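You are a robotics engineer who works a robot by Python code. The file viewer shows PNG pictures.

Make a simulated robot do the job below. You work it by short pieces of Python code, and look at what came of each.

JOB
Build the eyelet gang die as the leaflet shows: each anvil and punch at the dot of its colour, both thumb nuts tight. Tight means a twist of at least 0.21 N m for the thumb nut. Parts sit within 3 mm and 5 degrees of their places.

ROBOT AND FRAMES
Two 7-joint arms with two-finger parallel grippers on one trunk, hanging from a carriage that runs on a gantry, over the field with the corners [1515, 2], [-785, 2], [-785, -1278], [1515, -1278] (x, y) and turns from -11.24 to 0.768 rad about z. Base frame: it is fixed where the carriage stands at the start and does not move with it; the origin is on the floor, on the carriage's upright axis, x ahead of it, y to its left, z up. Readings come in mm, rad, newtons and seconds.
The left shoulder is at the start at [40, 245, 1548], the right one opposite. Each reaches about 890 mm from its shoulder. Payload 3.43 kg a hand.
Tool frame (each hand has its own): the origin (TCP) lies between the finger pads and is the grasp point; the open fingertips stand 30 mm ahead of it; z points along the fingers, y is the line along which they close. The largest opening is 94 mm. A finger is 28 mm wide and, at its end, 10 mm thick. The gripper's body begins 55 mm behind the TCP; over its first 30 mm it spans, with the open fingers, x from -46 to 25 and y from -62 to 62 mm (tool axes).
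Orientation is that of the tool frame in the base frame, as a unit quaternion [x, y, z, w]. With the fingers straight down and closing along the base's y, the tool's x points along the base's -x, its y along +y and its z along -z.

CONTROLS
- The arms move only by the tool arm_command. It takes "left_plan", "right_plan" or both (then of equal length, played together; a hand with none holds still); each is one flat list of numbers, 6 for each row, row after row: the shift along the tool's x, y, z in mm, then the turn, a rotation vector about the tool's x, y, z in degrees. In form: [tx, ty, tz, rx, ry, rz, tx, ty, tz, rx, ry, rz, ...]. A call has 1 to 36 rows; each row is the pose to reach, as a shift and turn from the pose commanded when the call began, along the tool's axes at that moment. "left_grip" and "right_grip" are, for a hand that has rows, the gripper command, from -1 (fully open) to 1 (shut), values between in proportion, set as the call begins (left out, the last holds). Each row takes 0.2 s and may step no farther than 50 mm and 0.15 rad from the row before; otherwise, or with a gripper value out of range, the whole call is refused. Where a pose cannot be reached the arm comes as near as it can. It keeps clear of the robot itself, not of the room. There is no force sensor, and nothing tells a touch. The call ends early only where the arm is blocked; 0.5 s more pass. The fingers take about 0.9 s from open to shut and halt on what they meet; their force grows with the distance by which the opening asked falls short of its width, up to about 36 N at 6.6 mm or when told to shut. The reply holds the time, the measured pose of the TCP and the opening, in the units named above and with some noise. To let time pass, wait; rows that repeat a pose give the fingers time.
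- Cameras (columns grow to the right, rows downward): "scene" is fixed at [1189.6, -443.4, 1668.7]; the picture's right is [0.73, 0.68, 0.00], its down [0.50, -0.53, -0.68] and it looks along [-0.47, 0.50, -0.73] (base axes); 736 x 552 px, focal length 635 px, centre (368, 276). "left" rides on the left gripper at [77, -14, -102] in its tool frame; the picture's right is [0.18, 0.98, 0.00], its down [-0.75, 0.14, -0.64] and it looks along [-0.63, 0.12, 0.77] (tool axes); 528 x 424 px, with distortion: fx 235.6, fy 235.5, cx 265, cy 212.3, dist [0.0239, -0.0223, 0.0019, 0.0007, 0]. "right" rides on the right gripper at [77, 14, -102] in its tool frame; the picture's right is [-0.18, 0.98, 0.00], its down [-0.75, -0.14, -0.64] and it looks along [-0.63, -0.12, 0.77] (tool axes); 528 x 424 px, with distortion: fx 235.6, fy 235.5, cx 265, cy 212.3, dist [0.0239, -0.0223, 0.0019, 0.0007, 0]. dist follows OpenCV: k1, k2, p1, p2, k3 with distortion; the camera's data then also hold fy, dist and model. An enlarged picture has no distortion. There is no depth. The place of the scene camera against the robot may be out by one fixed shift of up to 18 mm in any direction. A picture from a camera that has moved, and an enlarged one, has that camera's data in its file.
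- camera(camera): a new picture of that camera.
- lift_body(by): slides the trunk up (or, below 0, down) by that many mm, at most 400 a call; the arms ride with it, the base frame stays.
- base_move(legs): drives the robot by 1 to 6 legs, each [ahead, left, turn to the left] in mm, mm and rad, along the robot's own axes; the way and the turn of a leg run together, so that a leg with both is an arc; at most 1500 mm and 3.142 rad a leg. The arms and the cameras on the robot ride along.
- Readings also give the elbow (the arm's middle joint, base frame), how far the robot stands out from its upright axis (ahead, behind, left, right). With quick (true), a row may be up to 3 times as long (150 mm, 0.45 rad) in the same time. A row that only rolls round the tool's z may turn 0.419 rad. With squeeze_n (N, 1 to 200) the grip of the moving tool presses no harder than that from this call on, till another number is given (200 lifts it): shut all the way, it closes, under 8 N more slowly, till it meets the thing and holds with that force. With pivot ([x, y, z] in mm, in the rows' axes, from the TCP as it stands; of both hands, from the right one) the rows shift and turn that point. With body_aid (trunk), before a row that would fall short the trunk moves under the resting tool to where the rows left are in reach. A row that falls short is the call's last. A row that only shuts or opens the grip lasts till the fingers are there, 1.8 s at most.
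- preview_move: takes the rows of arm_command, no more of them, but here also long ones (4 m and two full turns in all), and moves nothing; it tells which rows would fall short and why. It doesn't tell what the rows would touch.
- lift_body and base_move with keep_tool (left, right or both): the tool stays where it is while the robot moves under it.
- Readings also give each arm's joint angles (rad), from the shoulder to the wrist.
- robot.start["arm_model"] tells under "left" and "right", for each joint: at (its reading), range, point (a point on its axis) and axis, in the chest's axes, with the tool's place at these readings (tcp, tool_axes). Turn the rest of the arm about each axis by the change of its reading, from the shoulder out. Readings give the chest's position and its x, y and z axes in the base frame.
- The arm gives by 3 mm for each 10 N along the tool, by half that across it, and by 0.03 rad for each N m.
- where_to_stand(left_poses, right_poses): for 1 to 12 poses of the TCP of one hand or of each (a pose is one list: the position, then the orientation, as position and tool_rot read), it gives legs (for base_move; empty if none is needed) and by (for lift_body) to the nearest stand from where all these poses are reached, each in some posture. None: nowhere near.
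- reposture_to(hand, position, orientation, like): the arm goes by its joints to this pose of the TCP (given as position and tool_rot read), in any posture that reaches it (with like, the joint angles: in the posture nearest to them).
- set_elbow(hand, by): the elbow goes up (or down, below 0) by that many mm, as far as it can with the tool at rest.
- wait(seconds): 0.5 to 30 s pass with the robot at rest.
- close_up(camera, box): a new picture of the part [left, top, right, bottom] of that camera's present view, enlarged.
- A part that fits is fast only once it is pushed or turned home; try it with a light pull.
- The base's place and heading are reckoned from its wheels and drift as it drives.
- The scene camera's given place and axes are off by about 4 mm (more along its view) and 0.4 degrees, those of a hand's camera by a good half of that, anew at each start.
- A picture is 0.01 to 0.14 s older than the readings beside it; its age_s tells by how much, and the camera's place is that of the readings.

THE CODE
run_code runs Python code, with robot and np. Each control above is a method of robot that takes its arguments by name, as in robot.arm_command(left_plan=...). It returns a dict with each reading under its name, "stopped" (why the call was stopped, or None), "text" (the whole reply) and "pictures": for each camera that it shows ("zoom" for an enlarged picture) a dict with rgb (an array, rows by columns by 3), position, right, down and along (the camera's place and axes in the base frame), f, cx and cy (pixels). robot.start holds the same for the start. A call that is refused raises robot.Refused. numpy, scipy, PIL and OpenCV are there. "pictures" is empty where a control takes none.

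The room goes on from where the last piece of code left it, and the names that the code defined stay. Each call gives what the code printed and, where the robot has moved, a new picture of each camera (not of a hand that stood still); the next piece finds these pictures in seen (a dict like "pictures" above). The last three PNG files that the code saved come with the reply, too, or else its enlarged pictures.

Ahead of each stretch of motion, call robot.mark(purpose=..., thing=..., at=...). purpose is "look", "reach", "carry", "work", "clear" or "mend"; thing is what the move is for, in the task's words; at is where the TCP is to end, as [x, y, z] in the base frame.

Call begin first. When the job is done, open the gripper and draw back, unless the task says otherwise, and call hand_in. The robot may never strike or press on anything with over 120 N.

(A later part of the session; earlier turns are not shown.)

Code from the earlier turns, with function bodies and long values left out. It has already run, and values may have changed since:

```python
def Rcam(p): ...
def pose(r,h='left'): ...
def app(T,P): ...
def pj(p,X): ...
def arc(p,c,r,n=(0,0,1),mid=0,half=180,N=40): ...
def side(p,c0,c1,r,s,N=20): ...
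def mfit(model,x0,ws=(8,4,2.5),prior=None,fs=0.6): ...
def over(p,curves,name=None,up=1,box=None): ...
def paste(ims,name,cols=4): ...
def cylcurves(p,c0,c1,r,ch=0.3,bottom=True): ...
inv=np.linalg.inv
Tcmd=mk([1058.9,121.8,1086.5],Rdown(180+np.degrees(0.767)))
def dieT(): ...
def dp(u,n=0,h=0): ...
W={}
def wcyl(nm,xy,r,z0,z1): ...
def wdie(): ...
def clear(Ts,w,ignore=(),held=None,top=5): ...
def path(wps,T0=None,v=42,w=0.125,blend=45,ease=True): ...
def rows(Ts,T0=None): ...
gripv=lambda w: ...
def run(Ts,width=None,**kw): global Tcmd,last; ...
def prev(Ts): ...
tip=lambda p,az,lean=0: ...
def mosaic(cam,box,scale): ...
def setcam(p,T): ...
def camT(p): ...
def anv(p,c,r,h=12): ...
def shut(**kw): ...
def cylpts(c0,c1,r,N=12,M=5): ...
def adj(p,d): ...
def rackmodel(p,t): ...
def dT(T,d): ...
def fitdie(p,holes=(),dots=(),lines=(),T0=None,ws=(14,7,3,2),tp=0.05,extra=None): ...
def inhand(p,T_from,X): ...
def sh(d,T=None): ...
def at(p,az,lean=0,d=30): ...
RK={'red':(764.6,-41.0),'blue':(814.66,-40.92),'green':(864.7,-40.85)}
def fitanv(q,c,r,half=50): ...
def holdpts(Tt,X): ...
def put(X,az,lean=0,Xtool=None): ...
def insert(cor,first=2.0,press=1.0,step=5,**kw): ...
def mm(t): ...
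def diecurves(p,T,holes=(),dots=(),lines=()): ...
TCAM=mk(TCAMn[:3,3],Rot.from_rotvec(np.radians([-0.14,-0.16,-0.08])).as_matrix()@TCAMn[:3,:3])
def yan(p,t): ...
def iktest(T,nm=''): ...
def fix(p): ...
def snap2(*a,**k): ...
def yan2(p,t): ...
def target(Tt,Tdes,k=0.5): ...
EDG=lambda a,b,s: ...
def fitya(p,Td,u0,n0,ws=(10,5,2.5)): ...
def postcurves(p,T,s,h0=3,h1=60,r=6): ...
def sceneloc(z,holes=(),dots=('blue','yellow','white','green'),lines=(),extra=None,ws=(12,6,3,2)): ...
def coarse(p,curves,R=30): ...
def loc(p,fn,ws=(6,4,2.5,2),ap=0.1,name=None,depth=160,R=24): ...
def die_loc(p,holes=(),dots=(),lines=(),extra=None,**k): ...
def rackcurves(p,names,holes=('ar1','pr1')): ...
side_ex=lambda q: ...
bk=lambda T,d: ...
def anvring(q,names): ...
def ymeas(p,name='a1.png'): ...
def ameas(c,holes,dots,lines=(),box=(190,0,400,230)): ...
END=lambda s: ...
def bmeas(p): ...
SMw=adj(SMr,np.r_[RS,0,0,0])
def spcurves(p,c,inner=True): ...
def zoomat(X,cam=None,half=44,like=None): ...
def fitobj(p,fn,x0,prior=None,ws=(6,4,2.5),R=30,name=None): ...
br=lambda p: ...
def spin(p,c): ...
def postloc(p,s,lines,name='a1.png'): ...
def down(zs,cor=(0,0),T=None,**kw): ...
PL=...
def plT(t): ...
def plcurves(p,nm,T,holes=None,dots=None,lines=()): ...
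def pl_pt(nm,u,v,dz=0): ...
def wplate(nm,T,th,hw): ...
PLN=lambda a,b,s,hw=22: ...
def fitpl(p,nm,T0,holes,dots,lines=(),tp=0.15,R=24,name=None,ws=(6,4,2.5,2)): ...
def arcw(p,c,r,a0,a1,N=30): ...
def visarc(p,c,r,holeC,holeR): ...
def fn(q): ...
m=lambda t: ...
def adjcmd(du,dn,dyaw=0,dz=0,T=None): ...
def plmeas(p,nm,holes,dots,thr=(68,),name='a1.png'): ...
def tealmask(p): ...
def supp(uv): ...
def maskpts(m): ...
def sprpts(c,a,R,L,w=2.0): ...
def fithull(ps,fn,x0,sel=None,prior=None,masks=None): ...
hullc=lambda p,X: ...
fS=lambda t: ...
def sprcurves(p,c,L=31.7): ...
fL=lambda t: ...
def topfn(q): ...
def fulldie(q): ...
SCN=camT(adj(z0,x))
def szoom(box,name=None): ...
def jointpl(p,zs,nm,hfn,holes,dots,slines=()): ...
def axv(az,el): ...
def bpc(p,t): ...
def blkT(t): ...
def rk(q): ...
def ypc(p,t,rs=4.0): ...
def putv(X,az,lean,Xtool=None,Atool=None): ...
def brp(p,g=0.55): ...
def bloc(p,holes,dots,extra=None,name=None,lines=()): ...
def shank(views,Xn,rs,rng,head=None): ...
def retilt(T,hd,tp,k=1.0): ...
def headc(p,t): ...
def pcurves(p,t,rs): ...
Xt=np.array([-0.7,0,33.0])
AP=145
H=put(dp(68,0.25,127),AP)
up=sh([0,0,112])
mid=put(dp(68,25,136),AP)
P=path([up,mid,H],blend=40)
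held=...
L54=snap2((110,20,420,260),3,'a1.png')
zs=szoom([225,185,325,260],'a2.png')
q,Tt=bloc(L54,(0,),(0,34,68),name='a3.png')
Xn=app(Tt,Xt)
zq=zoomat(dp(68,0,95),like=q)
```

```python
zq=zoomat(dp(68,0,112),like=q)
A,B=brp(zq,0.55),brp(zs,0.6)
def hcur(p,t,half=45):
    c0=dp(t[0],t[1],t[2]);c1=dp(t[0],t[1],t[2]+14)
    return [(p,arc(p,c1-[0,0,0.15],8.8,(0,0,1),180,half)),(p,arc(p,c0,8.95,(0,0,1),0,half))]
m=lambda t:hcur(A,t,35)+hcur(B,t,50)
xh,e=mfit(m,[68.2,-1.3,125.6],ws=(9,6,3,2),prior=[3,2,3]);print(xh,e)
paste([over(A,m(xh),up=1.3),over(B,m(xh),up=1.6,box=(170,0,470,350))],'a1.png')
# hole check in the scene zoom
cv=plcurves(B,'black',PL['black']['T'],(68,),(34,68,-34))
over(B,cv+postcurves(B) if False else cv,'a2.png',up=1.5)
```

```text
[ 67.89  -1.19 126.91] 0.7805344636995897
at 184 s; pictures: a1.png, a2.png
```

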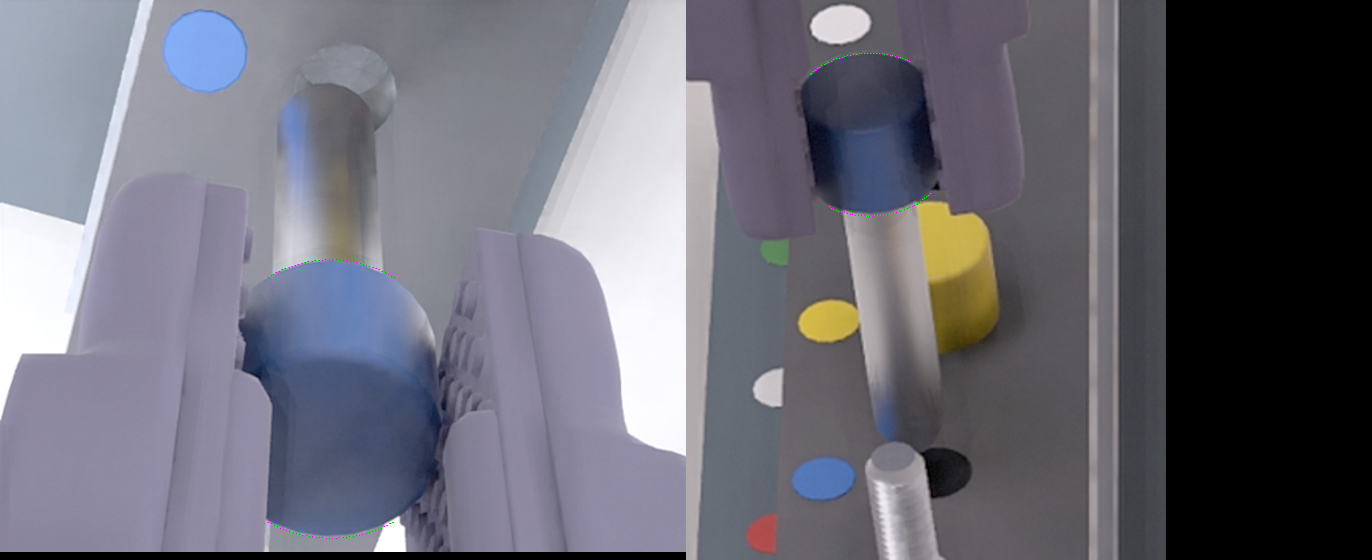

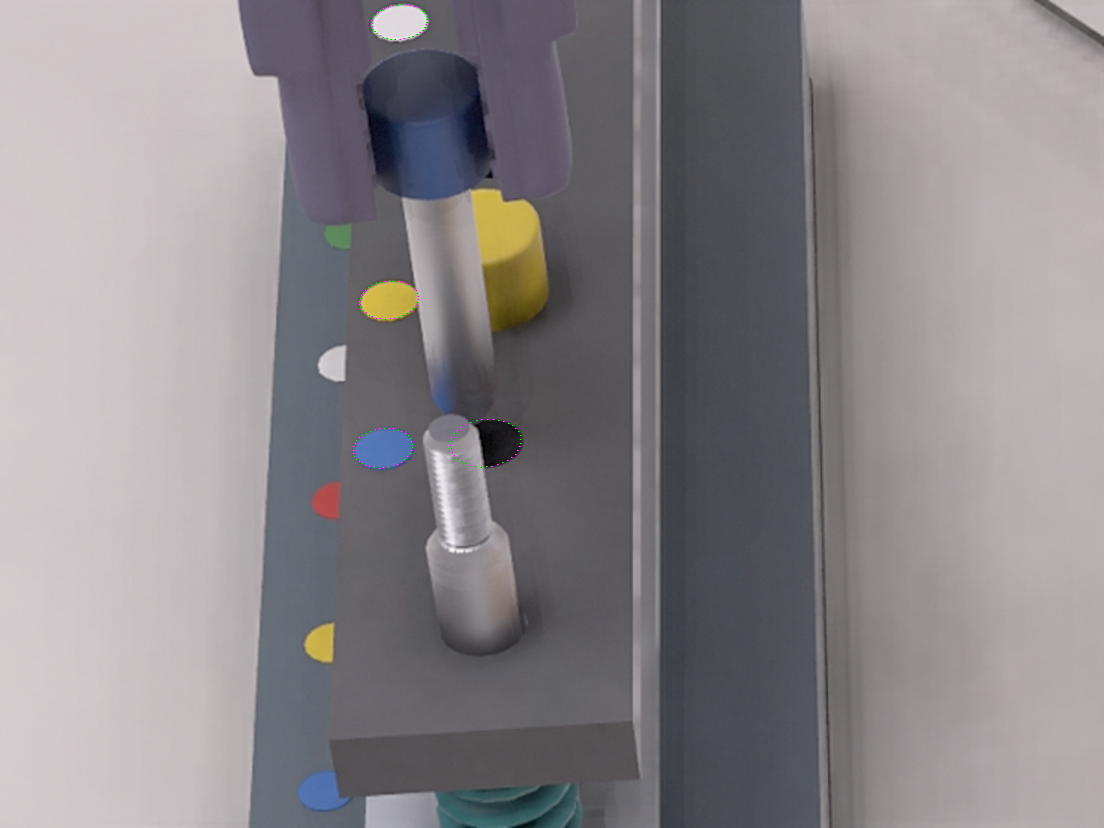

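```python
T1=adjcmd(0.1,1.3,0,-4.0)
r=run([T1])
def pmeas(u,rs,holes,dots,sbox,h0,show=True):
    global q,Tt,zs,zq
    L=snap2((110,20,420,260),3,None); zs=szoom(sbox)
    q,Tt=bloc(L,holes,dots)
    Xn=app(Tt,Xt); d=app(inv(dieT()),Xn)[0]
    zq=zoomat(dp(u,0,d[2]-14),like=q)
    A,B=brp(zq,0.55),brp(zs,0.6)
    def m(t):
        hd=dp(t[0],t[1],t[2]);tp=dp(t[0],t[3],t[2]-50);f=lambda s:hd+(tp-hd)*s/50
        top=min(42,t[2]-73)
        return hcur(A,t,35)+hcur(B,t,50)+[(p,side(p,f(a),f(top),rs,s,N=30)) for p,a in ((A,20),(B,10)) for s in (1,-1)]
    x,e=mfit(m,[d[0],d[1],d[2],d[1]],ws=(9,6,3,2),prior=[3,2,3,3]);print('pred',d,'head u,n,h',x[:3],'tip n',x[3],'res',round(e,2))
    paste([over(A,m(x),up=1.3),over(B,m(x),up=1.0)],'a1.png');return x
xp=pmeas(68,5.0,(0,),(0,34,68),[225,185,325,260],123)
```

```text
n 1 t 184.6 pos [ 532.9   23.4 1038.6] err [-0.43 -0.57  0.  ] rot [ 0.18 -0.18 -0.17] w 16.6 q [-0.01  1.77 -1.45  1.98 -0.1  -0.21  0.24] chest 1549.0 None ["left joints allow a turn about the tool's z of: [3.316, -2.793]"]
loc shift [ 6 -1] adj [-0.35 -1.16 -0.22 -0.02 -0.01 -0.  ] res 0.14 tool-cmd [-0.5  -1.28 -0.54] [ 0.1  -0.11  0.09] tool-meas [-0.07 -0.71 -0.54]
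pred [ 68.59   0.35 122.46] head u,n,h [ 68.45   0.68 123.14] tip n -0.004165521940326399 res 0.55
at 185 s; pictures: scene, left, a1.png
```

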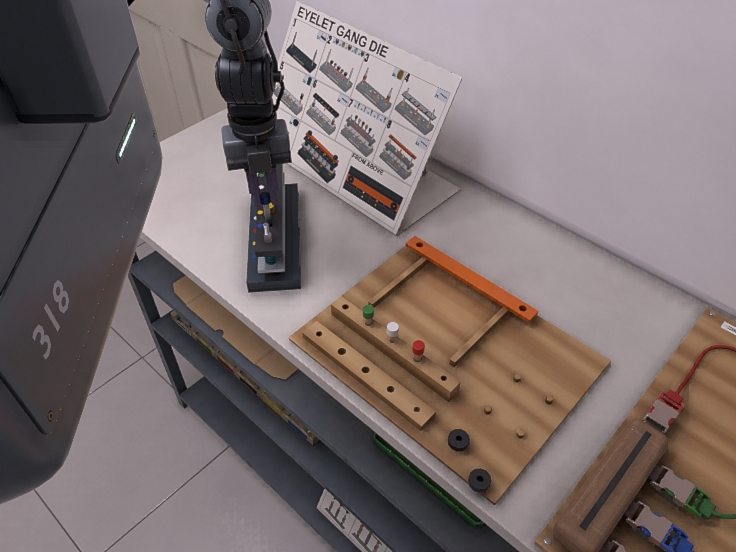

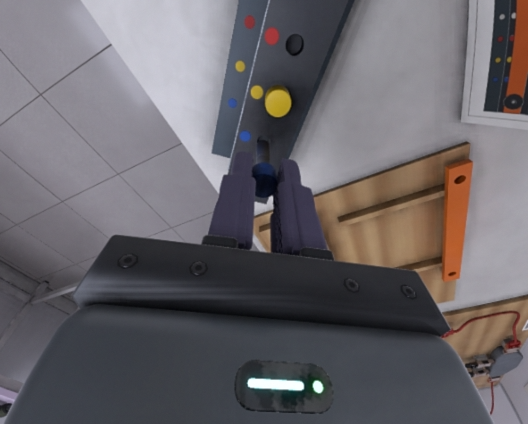

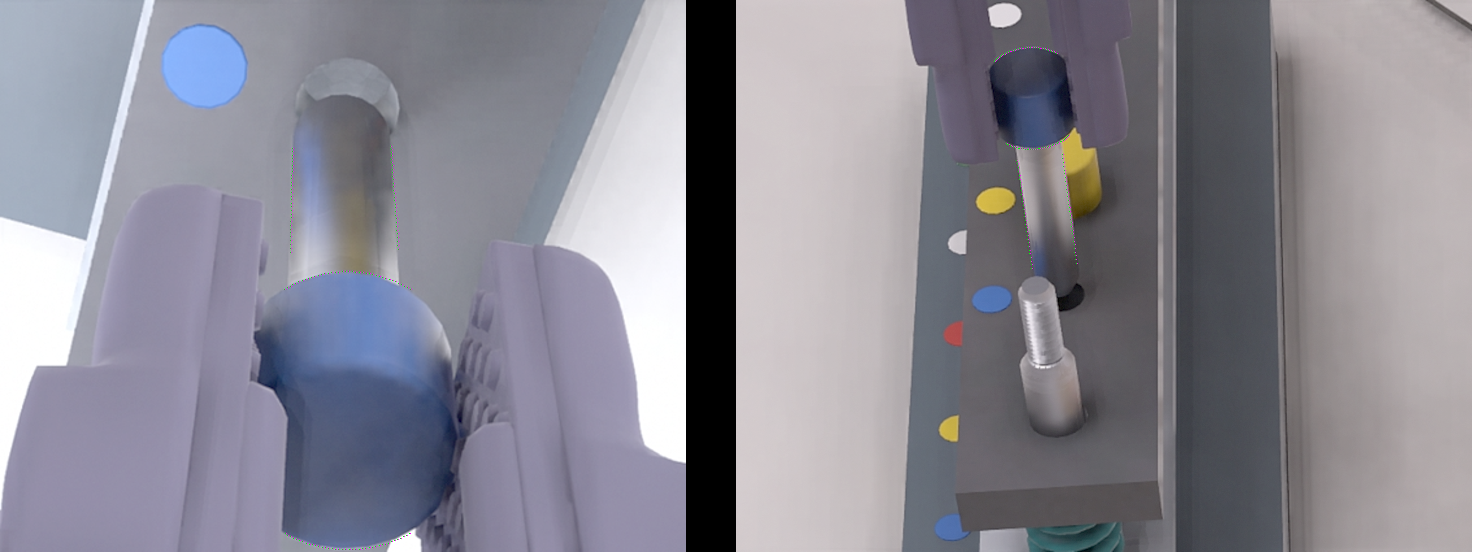

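```python
def slide(du,dn,D,first=12):
    T0=adjcmd(du,dn)
    r=run([sh([0,0,-z],T0) for z in (2,6,first)])
    ez=pose(r)[2,3]-Tcmd[2,3]
    if ez>2.8 or r['stopped']: print('blocked?',ez);return r
    n=int(np.ceil((D-first)/9));zs_=list(np.linspace(first,D-3,n+1)[1:])+[D]
    return run([sh([0,0,-z],T0) for z in zs_])
r=slide(-0.35,-0.15,52.0)
L55=snap2((110,20,420,260),3,'a1.png'); zs=szoom([225,185,325,260],'a2.png')
q,Tt=bloc(L55,(0,),(0,34,68)); print(app(inv(dieT()),app(Tt,Xt)))
```

```text
n 3 t 185.6 pos [ 532.4   23.9 1026.1] err [-0.57 -0.19 -0.5 ] rot [ 0.22 -0.07 -0.02] w 16.6 q [-0.01  1.74 -1.46  1.95 -0.1  -0.21  0.23] chest 1549.0 None ["left joints allow a turn about the tool's z of: [3.142, -2.793]"]
n 6 t 187.2 pos [532.   23.8 986.1] err [-0.97 -0.29 -0.5 ] rot [ 0.22 -0.07 -0.17] w 16.6 q [-0.02  1.62 -1.45  1.83 -0.1  -0.21  0.22] chest 1549.1 None ["left joints allow a turn about the tool's z of: [3.142, -2.793]"]
loc shift [0 0] adj [ 0.26 -0.11 -1.7  -0.02 -0.    0.15] res 0.18 tool-cmd [-0.21 -1.67 -0.86] [ 0.13 -0.17  0.11] tool-meas [ 0.75 -1.38 -0.36]
[[68.73  0.14 70.14]]
at 187 s; pictures: scene, left, a1.png, a2.png
```

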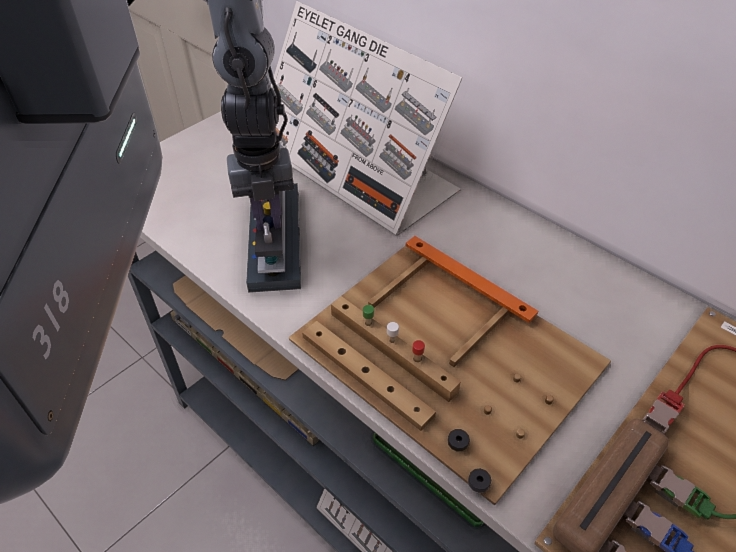

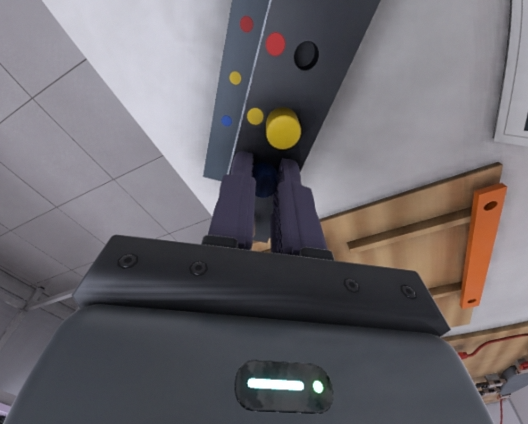

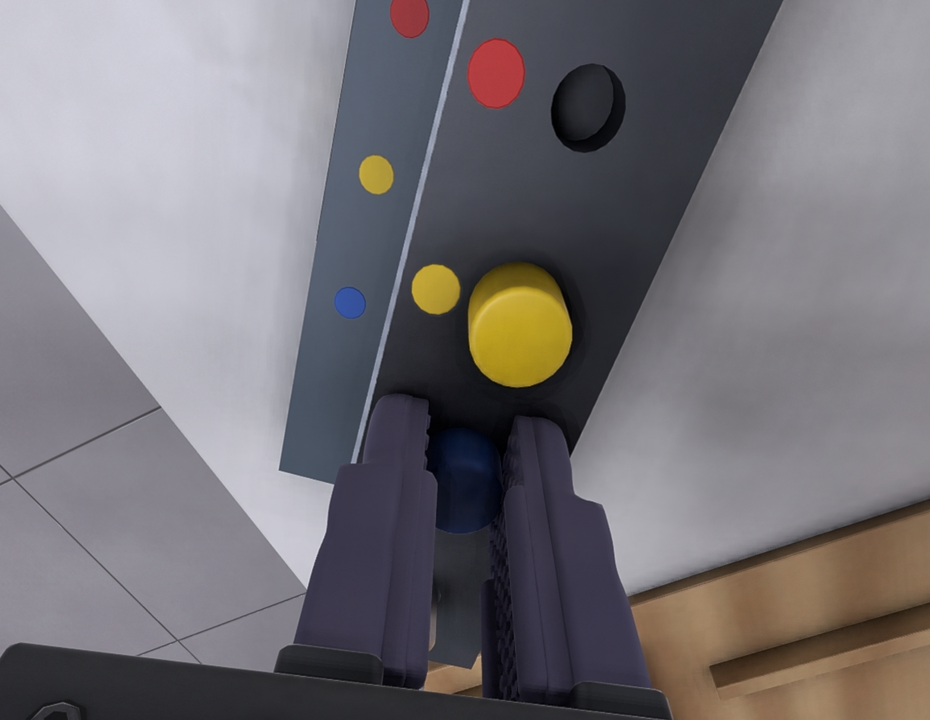

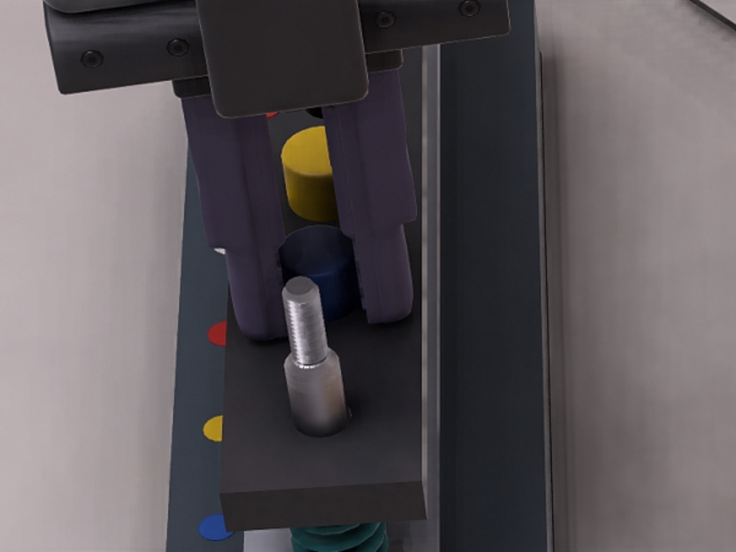

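```python
print(W['p_red'],W['p_white'],W['p_green'],W['P_yellow'])
print(RK)
RP={}
for nm,c0,rs in (('green',(764,17.6),4.5),('white',(814,17.7),3.5),('red',(864,17.8),5.5)):
    uv=pj(SMw,np.array([[c0[0],c0[1],916.]]))[0]; print(nm,uv)
print(SMw['f'],SMw['rgb'].shape, SMw['position'], SCN[:3,3])
zr=szoom([350,295,440,362],'a1.png')
```

```text
('c', array([863.5,  17.7]), 9, np.float64(895.5), np.float64(930.5)) ('c', array([813.5,  17.7]), 9, np.float64(895.5), np.float64(930.5)) ('c', array([763.5,  17.7]), 9, np.float64(895.5), np.float64(930.5)) ('c', array([507.45,  45.14]), 9, 954.6, 968.6)
{'red': (764.6, -41.0), 'blue': (814.66, -40.92), 'green': (864.7, -40.85)}
green [ 829.65 1109.75]
white [ 975.54 1214.26]
red [1128.7  1323.98]
3808.7999999999997 (2340, 2460, 3) [1191.12 -441.41 1671.47] [1190.57 -441.22 1671.74]
at 187 s; pictures: a1.png
```

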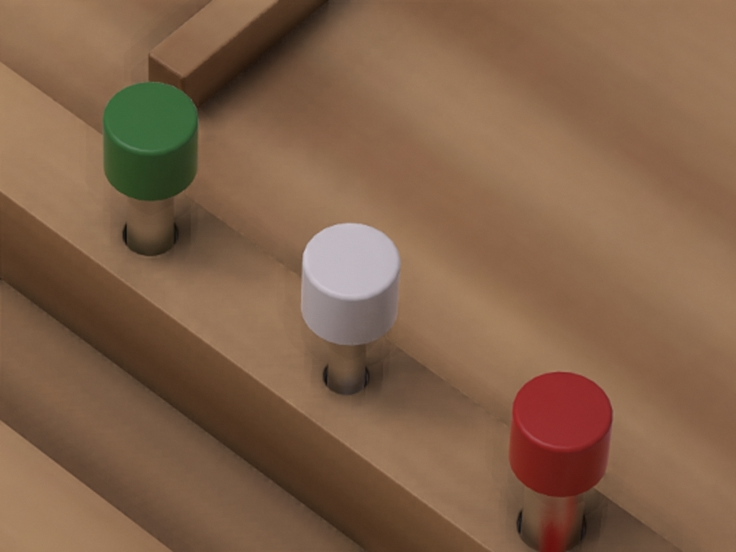

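```python
zr=szoom([350,297,440,365])
cur=[]
for nm,c0,rs in (('green',(764,17.6),4.5),('white',(814,17.7),3.5),('red',(864,17.8),5.5)):
    m=lambda t:cylcurves(zr,[t[0],t[1],916.5],[t[0],t[1],930.5],8.95)
    x,e=mfit(m,c0,ws=(12,6,3,2));print(nm,x,e);RP[nm]=np.r_[x,916.5];cur+=m(x)
over(zr,cur,'a1.png')
wcyl('P_blue',dp(68,0.25,0),9,954.6,968.6)
for az in (145,160,180):
    Hr=tip(RP['red']+[0,0,29],az)
    P=path([sh([0,0,52]),sh([0,0,30],Hr),Hr],blend=40)
    print(az,len(P),clear(P[1:],34,ignore=('P_blue','black'),top=4));prev(P+[sh([0,0,-26],Hr)])
    
```

```text
green [765.65  16.92] 0.43097453184877443
white [815.59  16.96] 0.3488648898042415
red [865.5   17.12] 0.5435825755122643
145 12 [(10.9, 'fing', 'neartip', 1), (16.7, 'fing', 'p_red', 10), (25.8, 'fing', 'p_white', 10), (28.8, 'fing', 'nearpost', 1)]
preview: every row is in reach
160 12 [(10.8, 'fing', 'neartip', 1), (16.9, 'fing', 'p_red', 10), (28.8, 'fing', 'nearpost', 1), (30.9, 'fing', 'p_white', 10)]
preview: every row is in reach
180 12 [(10.7, 'fing', 'neartip', 1), (16.7, 'fing', 'p_red', 10), (28.8, 'fing', 'nearpost', 1), (36.5, 'fing', 'p_white', 10)]
preview: every row is in reach
at 187 s; pictures: scene, a1.png
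```

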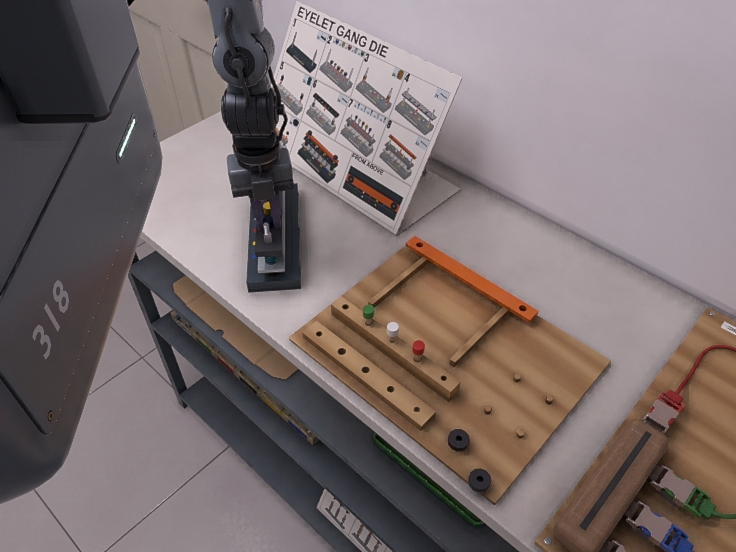

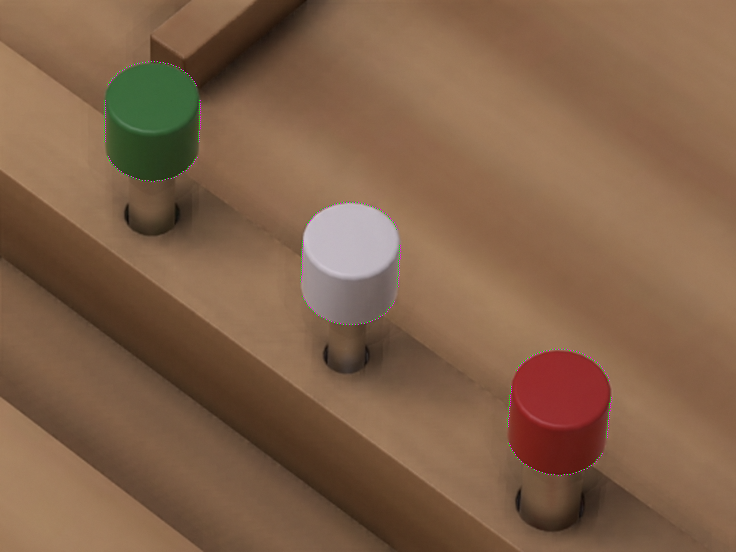

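```python
for k in RP: RP[k][:2]+=[-1.0,0.5]
robot.mark(purpose='clear',thing='blue punch',at=list(Tcmd[:3,3]+[0,0,58]))
r=run([Tcmd],width=32)
Hr=tip(RP['red']+[0,0,27],145)
robot.mark(purpose='reach',thing='red punch',at=list(tip(RP['red']+[0,0,3],145)[:3,3]))
P=path([sh([0,0,60]),sh([0,0,30],Hr),Hr],blend=40)
print(clear(P[1:],34,ignore=('P_blue','black'),top=3))
r=run(P)
def rmeas(nm,rs):
    L=snap2((130,60,400,260),3,'a1.png')
    z=zoomat(RP[nm]+[0,0,4],like=L)
    fn=lambda p,t:cylcurves(p,np.array(t[:3]),np.array(t[:3])+[0,0,14],8.95)
    x=fitobj(z,fn,RP[nm],prior=[4,4,1],name='a2.png')
    Tt=camT(L)@inv(TCAM); print('in tool',app(inv(Tt),x[:3]),'tool-cmd',Tt[:3,3]-Tcmd[:3,3]); return x,Tt
x,Tt=rmeas('red',5.5)
```

```text
n 1 t 188.0 pos [532.   23.8 986. ] err [-0.97 -0.29 -0.6 ] rot [ 0.22 -0.07 -0.17] w 31.8 q [-0.02  1.62 -1.45  1.83 -0.1  -0.21  0.22] chest 1549.0 None ["left joints allow a turn about the tool's z of: [3.142, -2.793]"]
[(15.0, 'fing', 'p_red', 10), (16.8, 'fing', 'neartip', 1), (23.8, 'fing', 'p_white', 10)]
n 12 t 190.9 pos [864.3  16.6 975.3] err [-0.2  -1.02  1.8 ] rot [ 0.03  0.11 -0.02] w 31.8 q [ 0.42  0.98 -1.14  1.77 -1.04 -0.65  0.66] chest 1549.0 None ["left joints allow a turn about the tool's z of: [3.84, -5.934]"]
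fit [864.05  16.38 914.13] shift [-11  -9] res 0.28
in tool [[ 0.3   1.4  59.33]] tool-cmd [-0.98 -2.56 -0.04]
at 191 s; pictures: scene, left, a1.png, a2.png
```

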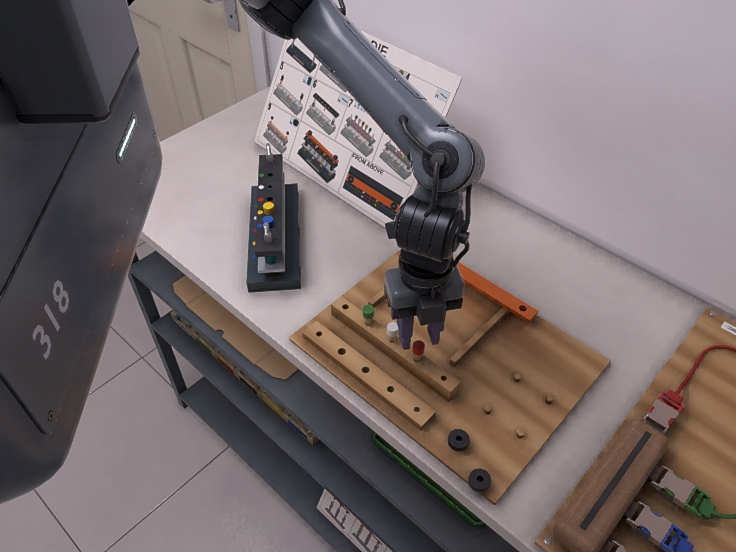

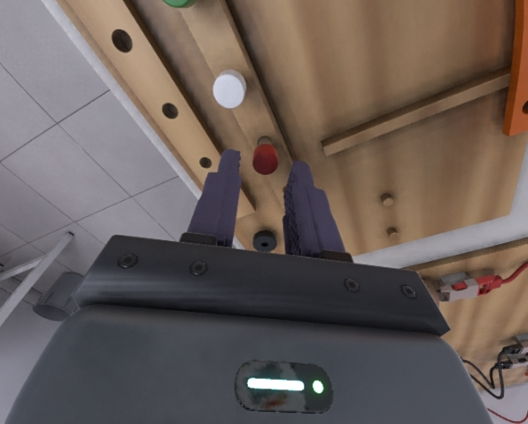

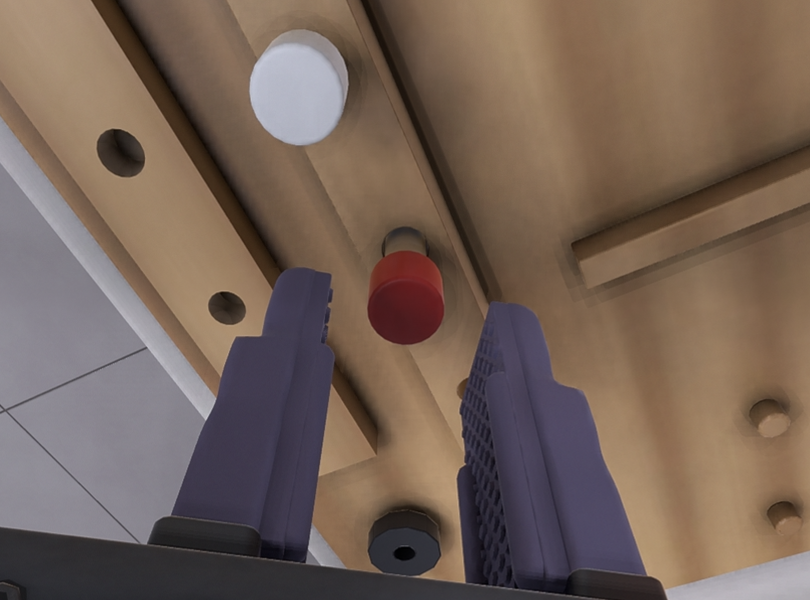

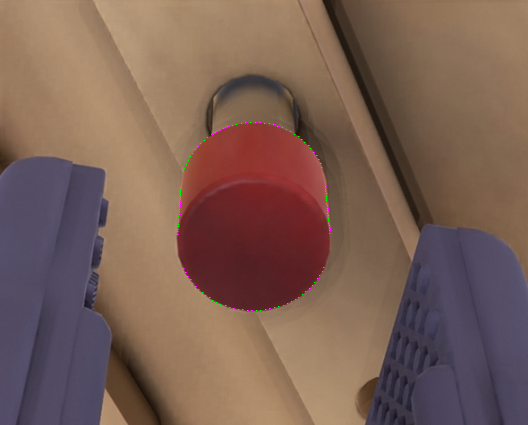

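```python
r=down([6,16,24],cor=(0,0.2)); r=shut()
def gmeas(nm,rs):
    L=snap2((130,60,400,260),3,'a1.png')
    Tt=camT(L)@inv(TCAM); X0=app(Tt,[0,0,33.])[0]
    z=brp(zoomat(X0+[0,0,3],like=L),0.6)
    def m(t):
        c0=app(Tt,t)[0];return [(z,arc(z,c0+[0,0,13.85],8.8,(0,0,1),180,32)),(z,arc(z,c0,8.95,(0,0,1),0,50))]
    s=coarse(z,m([0,0,33.]),30);t0=np.array([0,0,33.])+Tt[:3,:3].T@Rcam(z)@np.r_[s*150/z['f'],0]
    x,e=mfit(m,t0,ws=(6,4,2.5),prior=[3,1,2]);over(z,m(x),'a2.png');print('held in tool',x,e);return x
xg=gmeas('red',5.5)
```

```text
n 3 t 191.8 pos [864.6  17.4 948.6] err [ 0.1  -0.42 -0.9 ] rot [-0.11  0.03  0.09] w 31.8 q [ 0.4   0.95 -1.16  1.7  -0.96 -0.64  0.58] chest 1549.0 None ["left joints allow a turn about the tool's z of: [3.84, -5.411]"]
n 1 t 192.8 pos [863.6  17.9 950.6] err [-0.9   0.08  1.1 ] rot [ 0.    0.   -0.02] w 16.5 q [ 0.4   0.95 -1.16  1.7  -0.96 -0.64  0.58] chest 1549.0 None ["left joints allow a turn about the tool's z of: [3.84, -5.411]"]
held in tool [-0.92  0.28 34.75] 0.14763290330959253
at 193 s; pictures: scene, left, a1.png, a2.png
```

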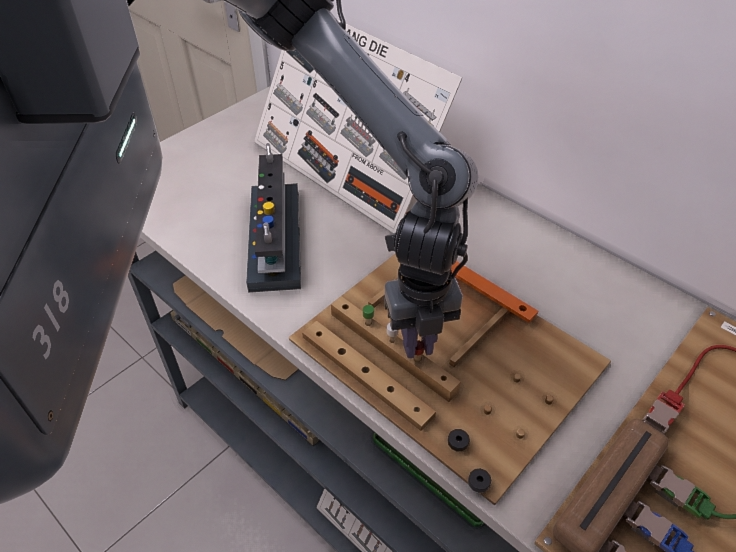

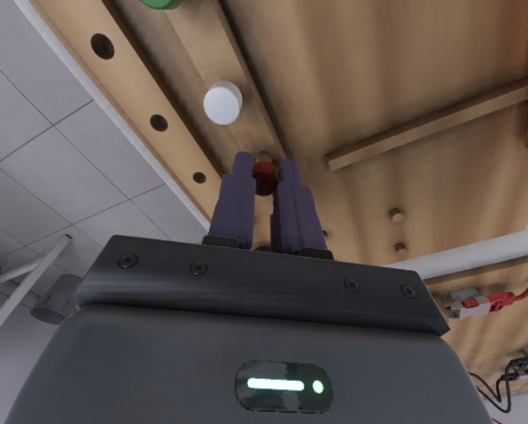

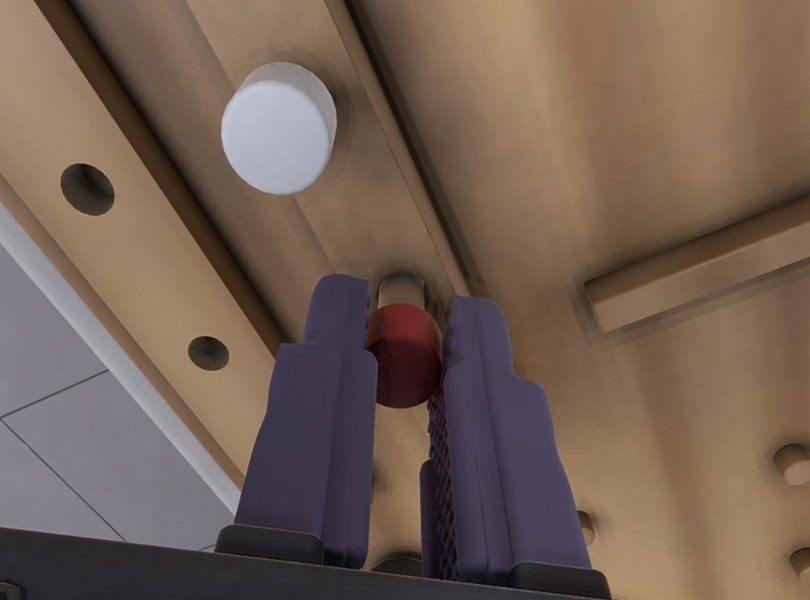

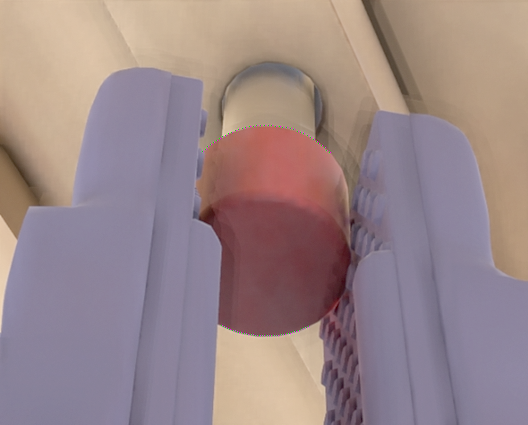

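```python
def pheld(rs): return np.array([[Xt[0]+rs*np.cos(a),rs*np.sin(a),z] for a in np.linspace(0,6.28,12) for z in np.linspace(Xt[2],Xt[2]+50,8)])
def carryp(nm,rs,u):
    W.pop('p_'+nm,None)
    H=put(dp(u,0.6,126),AP)
    P=[sh([0,0,6]),sh([0,0,20])]+path([sh([0,0,85]),put(dp(u+18,48,146),AP),H],T0=sh([0,0,20]),blend=36)
    print(len(P),clear(P[3:],18,held=pheld(rs))); prev(P); return P
Xt=np.array([-0.9,0.1,34.6])
P=carryp('red',5.5,0)
print(np.round([T[:3,3]-Tcmd[:3,3] for T in P],1))
```

```text
15 [(4.2, 'held', 'black', 11), (17.6, 'held', 'P_yellow', 10), (23.0, 'held', 'p_white', 1), (29.1, 'held', 'p_green', 2)]
preview: every row is in reach
[[   0.     0.     6. ]
 [   0.     0.    20. ]
 [   0.     0.    39.8]
 [  -6.8    1.5   77.9]
 [ -42.9    9.4   88.6]
 [ -81.5   17.9   91.9]
 [-120.1   26.4   95.2]
 [-158.7   34.9   98.5]
 [-197.2   43.3  101.8]
 [-235.8   51.8  105. ]
 [-274.4   60.3  108.3]
 [-313.    68.8  111.6]
 [-351.5   66.7  107.3]
 [-373.    56.    98.1]
 [-382.8   50.9   93.7]]
at 193 s; pictures: scene
```

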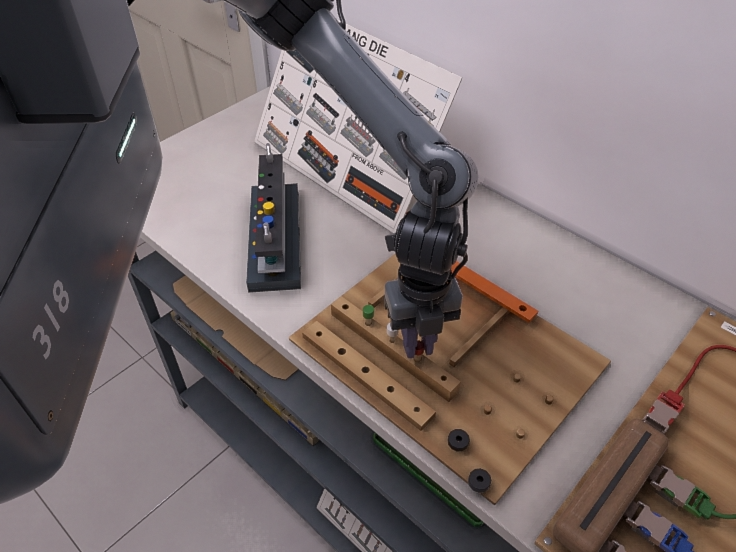

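```python
robot.mark(purpose='carry',thing='red punch',at=list(put(dp(0,0.25,72),AP)[:3,3]))
r=run(P)
xp=pmeas(0,5.5,(-34,-68),(0,-34,-68),[222,160,322,235],126)
```

```text
n 15 t 196.4 pos [ 481.3   66.7 1044.1] err [-0.41 -1.98  0.9 ] rot [ 0.11 -0.03 -0.02] w 16.2 q [-0.01  1.8  -1.48  1.81 -0.08 -0.02  0.21] chest 1549.0 None ["left joints allow a turn about the tool's z of: [3.316, -2.793]"]
loc shift [-1 -1] adj [ 0.48  0.08 -1.14 -0.02 -0.   -0.06] res 0.19 tool-cmd [-0.2  -1.2  -0.09] [-0.02 -0.03  0.07] tool-meas [ 0.2   0.78 -0.99]
pred [  0.67  -0.43 125.91] head u,n,h [ -0.21  -0.51 126.96] tip n 0.1326962789241449 res 0.33
at 196 s; pictures: scene, left, a1.png
```

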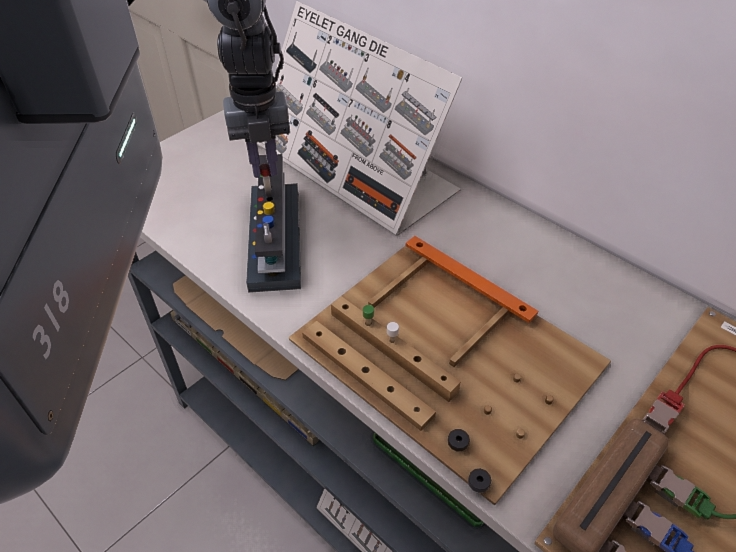

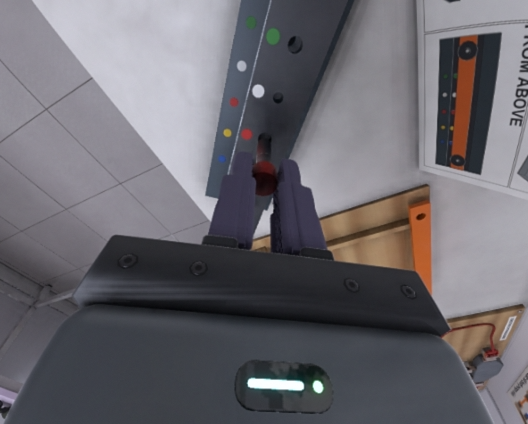

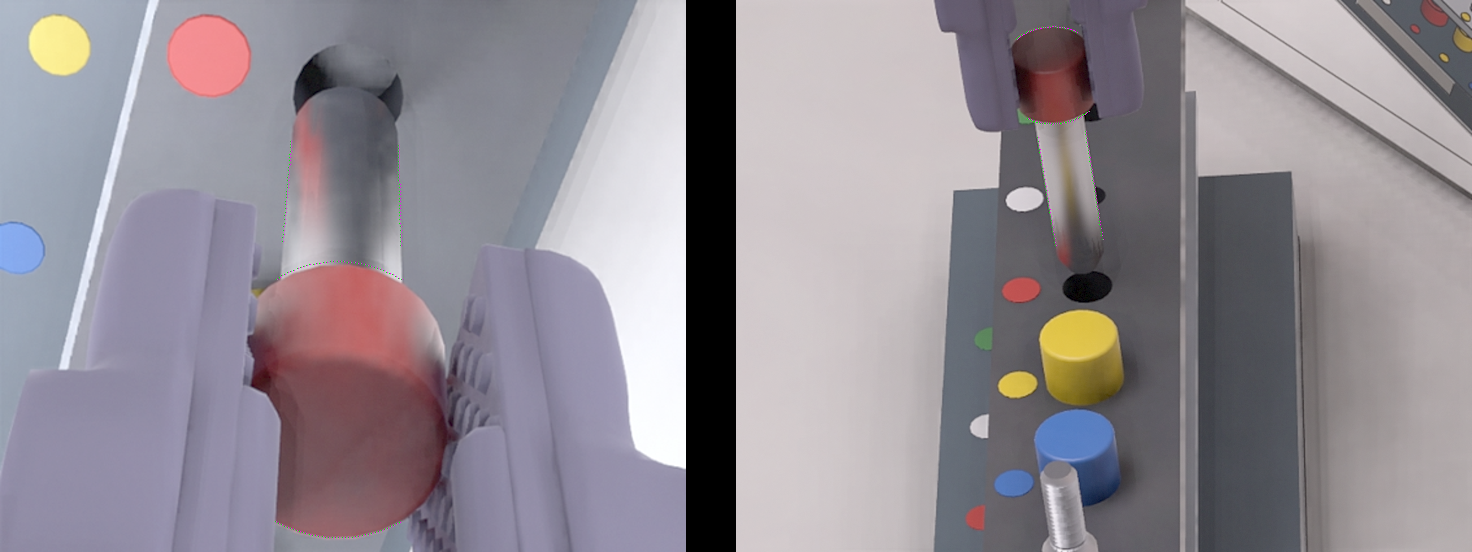

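```python
r=slide(0.0,0.1,55.5,first=15)
L56=snap2((110,20,420,260),3,'a1.png'); zs=szoom([222,160,322,235],'a2.png')
q,Tt=bloc(L56,(-34,-68),(-34,-68)); print(app(inv(dieT()),app(Tt,Xt)))
```

```text
n 3 t 197.5 pos [ 481.6   68.7 1027.2] err [-0.17 -0.06 -1.  ] rot [ 0.11 -0.03 -0.02] w 16.2 q [-0.01  1.75 -1.48  1.77 -0.08 -0.02  0.21] chest 1549.0 None ["left joints allow a turn about the tool's z of: [3.142, -2.793]"]
n 6 t 199.0 pos [481.   69.5 987.9] err [-0.77  0.74  0.2 ] rot [0.03 0.11 0.09] w 16.2 q [-0.02  1.64 -1.47  1.66 -0.08 -0.02  0.2 ] chest 1549.1 None ["left joints allow a turn about the tool's z of: [3.142, -2.793]"]
loc shift [-2 -5] adj [ 1.16  0.01 -0.58 -0.02  0.   -0.02] res 0.22 tool-cmd [ 0.1  -1.    0.42] [-0.11 -0.03  0.06] tool-meas [ 0.88 -1.75  0.22]
[[ 0.8  -0.01 70.92]]
at 199 s; pictures: scene, left, a1.png, a2.png
```

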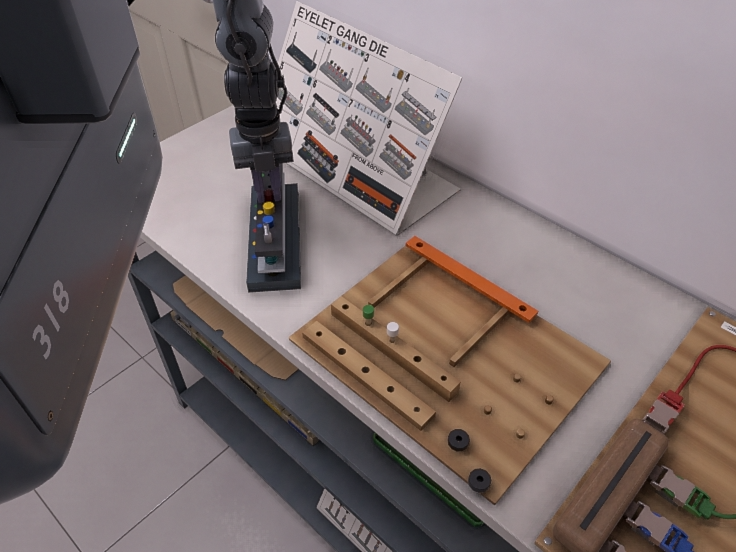

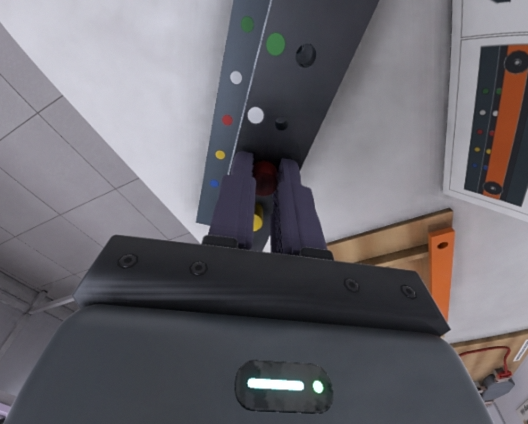

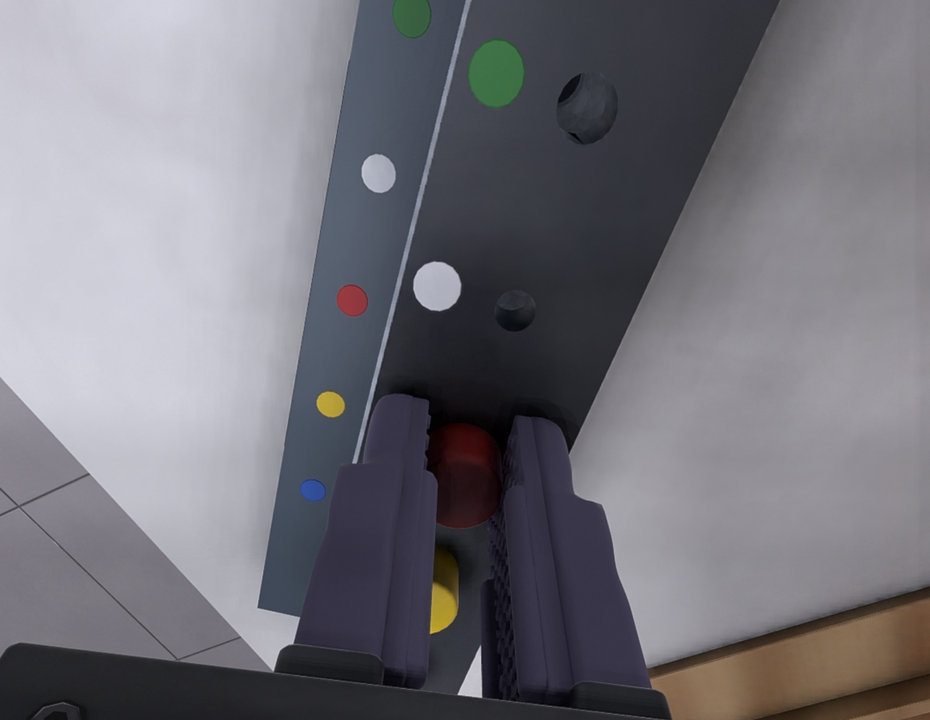

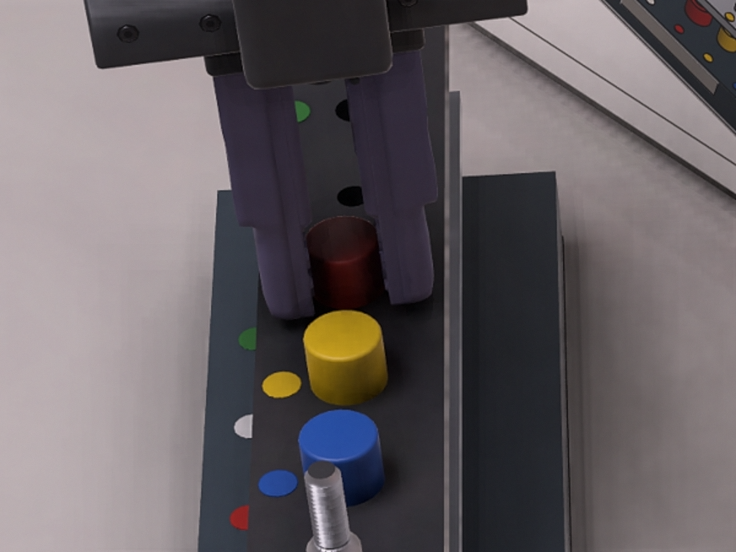

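```python
def nextp(prevnm,u,nm):
    wcyl('P_'+prevnm,dp(u,0.25,0),9,954.6,968.6)
    robot.mark(purpose='clear',thing=prevnm+' punch',at=list(Tcmd[:3,3]+[0,0,55]))
    r=run([Tcmd],width=32)
    G=tip(RP[nm]+[0.4,-0.2,2.3],145)
    robot.mark(purpose='reach',thing=nm+' punch',at=list(G[:3,3]))
    P=path([sh([0,0,60]),sh([0,0,62],G),sh([0,0,8],G)],blend=36)+[G]
    c=clear(P[1:],34,ignore=('P_'+prevnm,'black'),top=3);print(c)
    assert c[0][0]>4
    return run(P)
r=nextp('red',0,'white')
x,Tt=rmeas('white',3.5)
```

```text
n 1 t 199.7 pos [480.6  69.4 986.9] err [-1.17  0.64 -0.8 ] rot [0.03 0.11 0.09] w 32.1 q [-0.02  1.63 -1.47  1.66 -0.08 -0.02  0.2 ] chest 1548.9 None ["left joints allow a turn about the tool's z of: [3.142, -2.793]"]
[(7.5, 'fing', 'p_white', 10), (20.5, 'fing', 'p_green', 10), (23.3, 'fing', 'prack', 11)]
n 13 t 202.8 pos [814.9  17.8 947. ] err [-0.09  0.54 -1.8 ] rot [ 0.11 -0.03 -0.17] w 32.1 q [ 0.35  1.07 -1.2   1.76 -0.84 -0.6   0.53] chest 1549.1 None ["left joints allow a turn about the tool's z of: [3.665, -5.236]"]
fit [814.54  17.5  913.97] shift [  0 -12] res 0.3
in tool [[ 0.15 -0.25 33.2 ]] tool-cmd [-0.14  0.41 -1.63]
at 203 s; pictures: scene, left, a1.png, a2.png
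```

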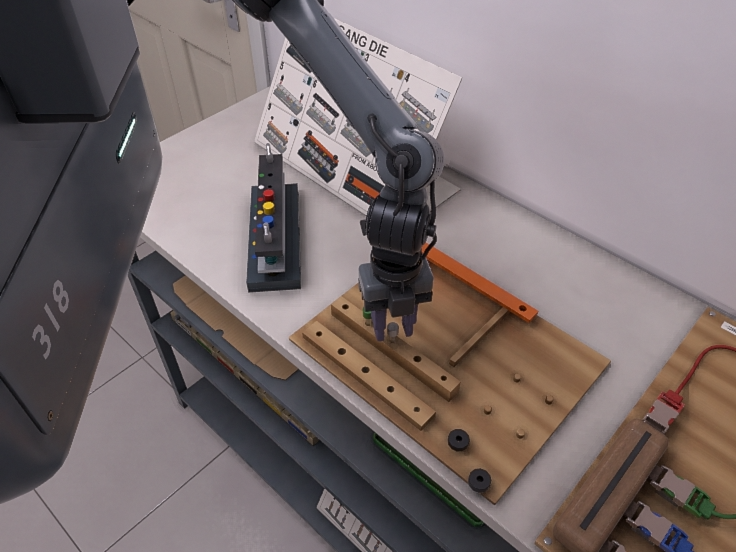

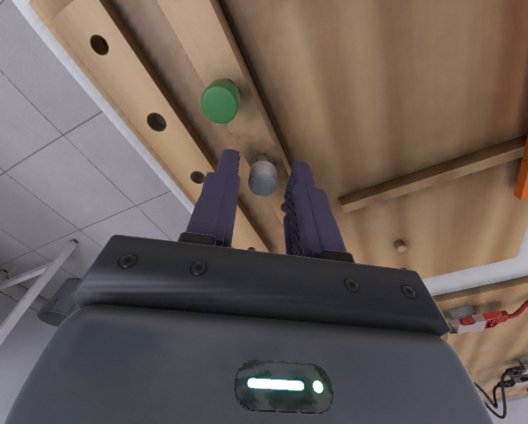

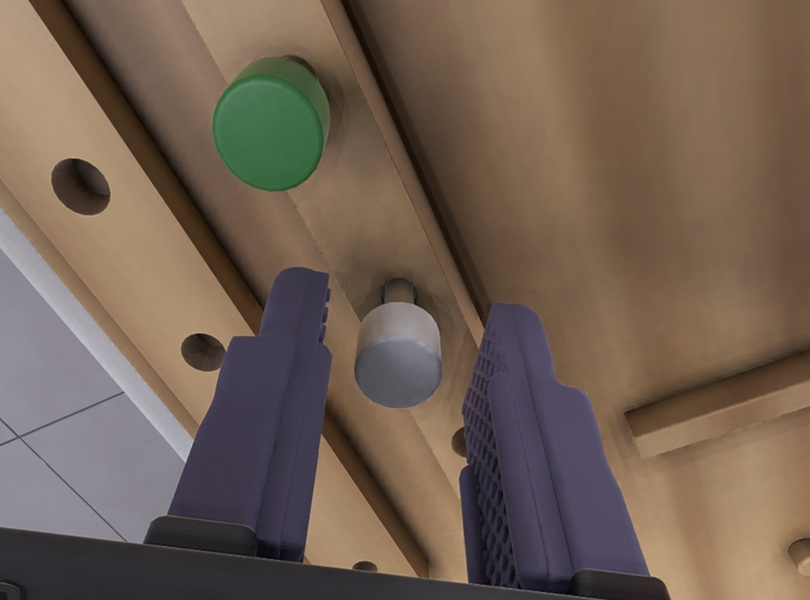

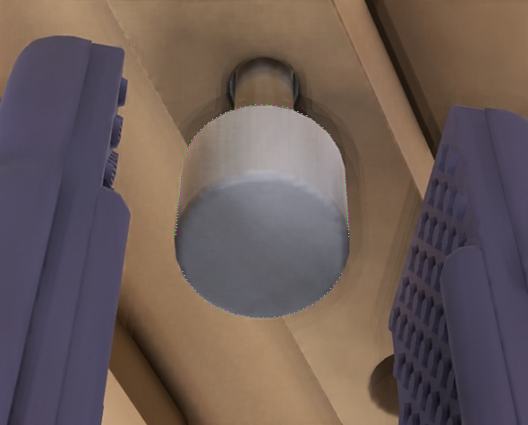

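```python
r=shut(); xg=gmeas('white',3.5)
Xt=np.array([xg[0]+0.3,0.1,xg[2]-0.6]); P=carryp('white',3.5,-34)
```

```text
n 1 t 203.5 pos [815.4  17.7 947.5] err [ 0.41  0.44 -1.3 ] rot [ 0.11 -0.03 -0.17] w 16.3 q [ 0.35  1.07 -1.2   1.76 -0.85 -0.6   0.53] chest 1549.1 None ["left joints allow a turn about the tool's z of: [3.665, -5.236]"]
held in tool [ 0.13  0.24 33.41] 0.1770391037071523
14 [(4.2, 'held', 'black', 10), (19.4, 'held', 'P_red', 9), (24.7, 'held', 'p_green', 1)]
preview: every row is in reach
at 204 s; pictures: scene, left, a1.png, a2.png
```

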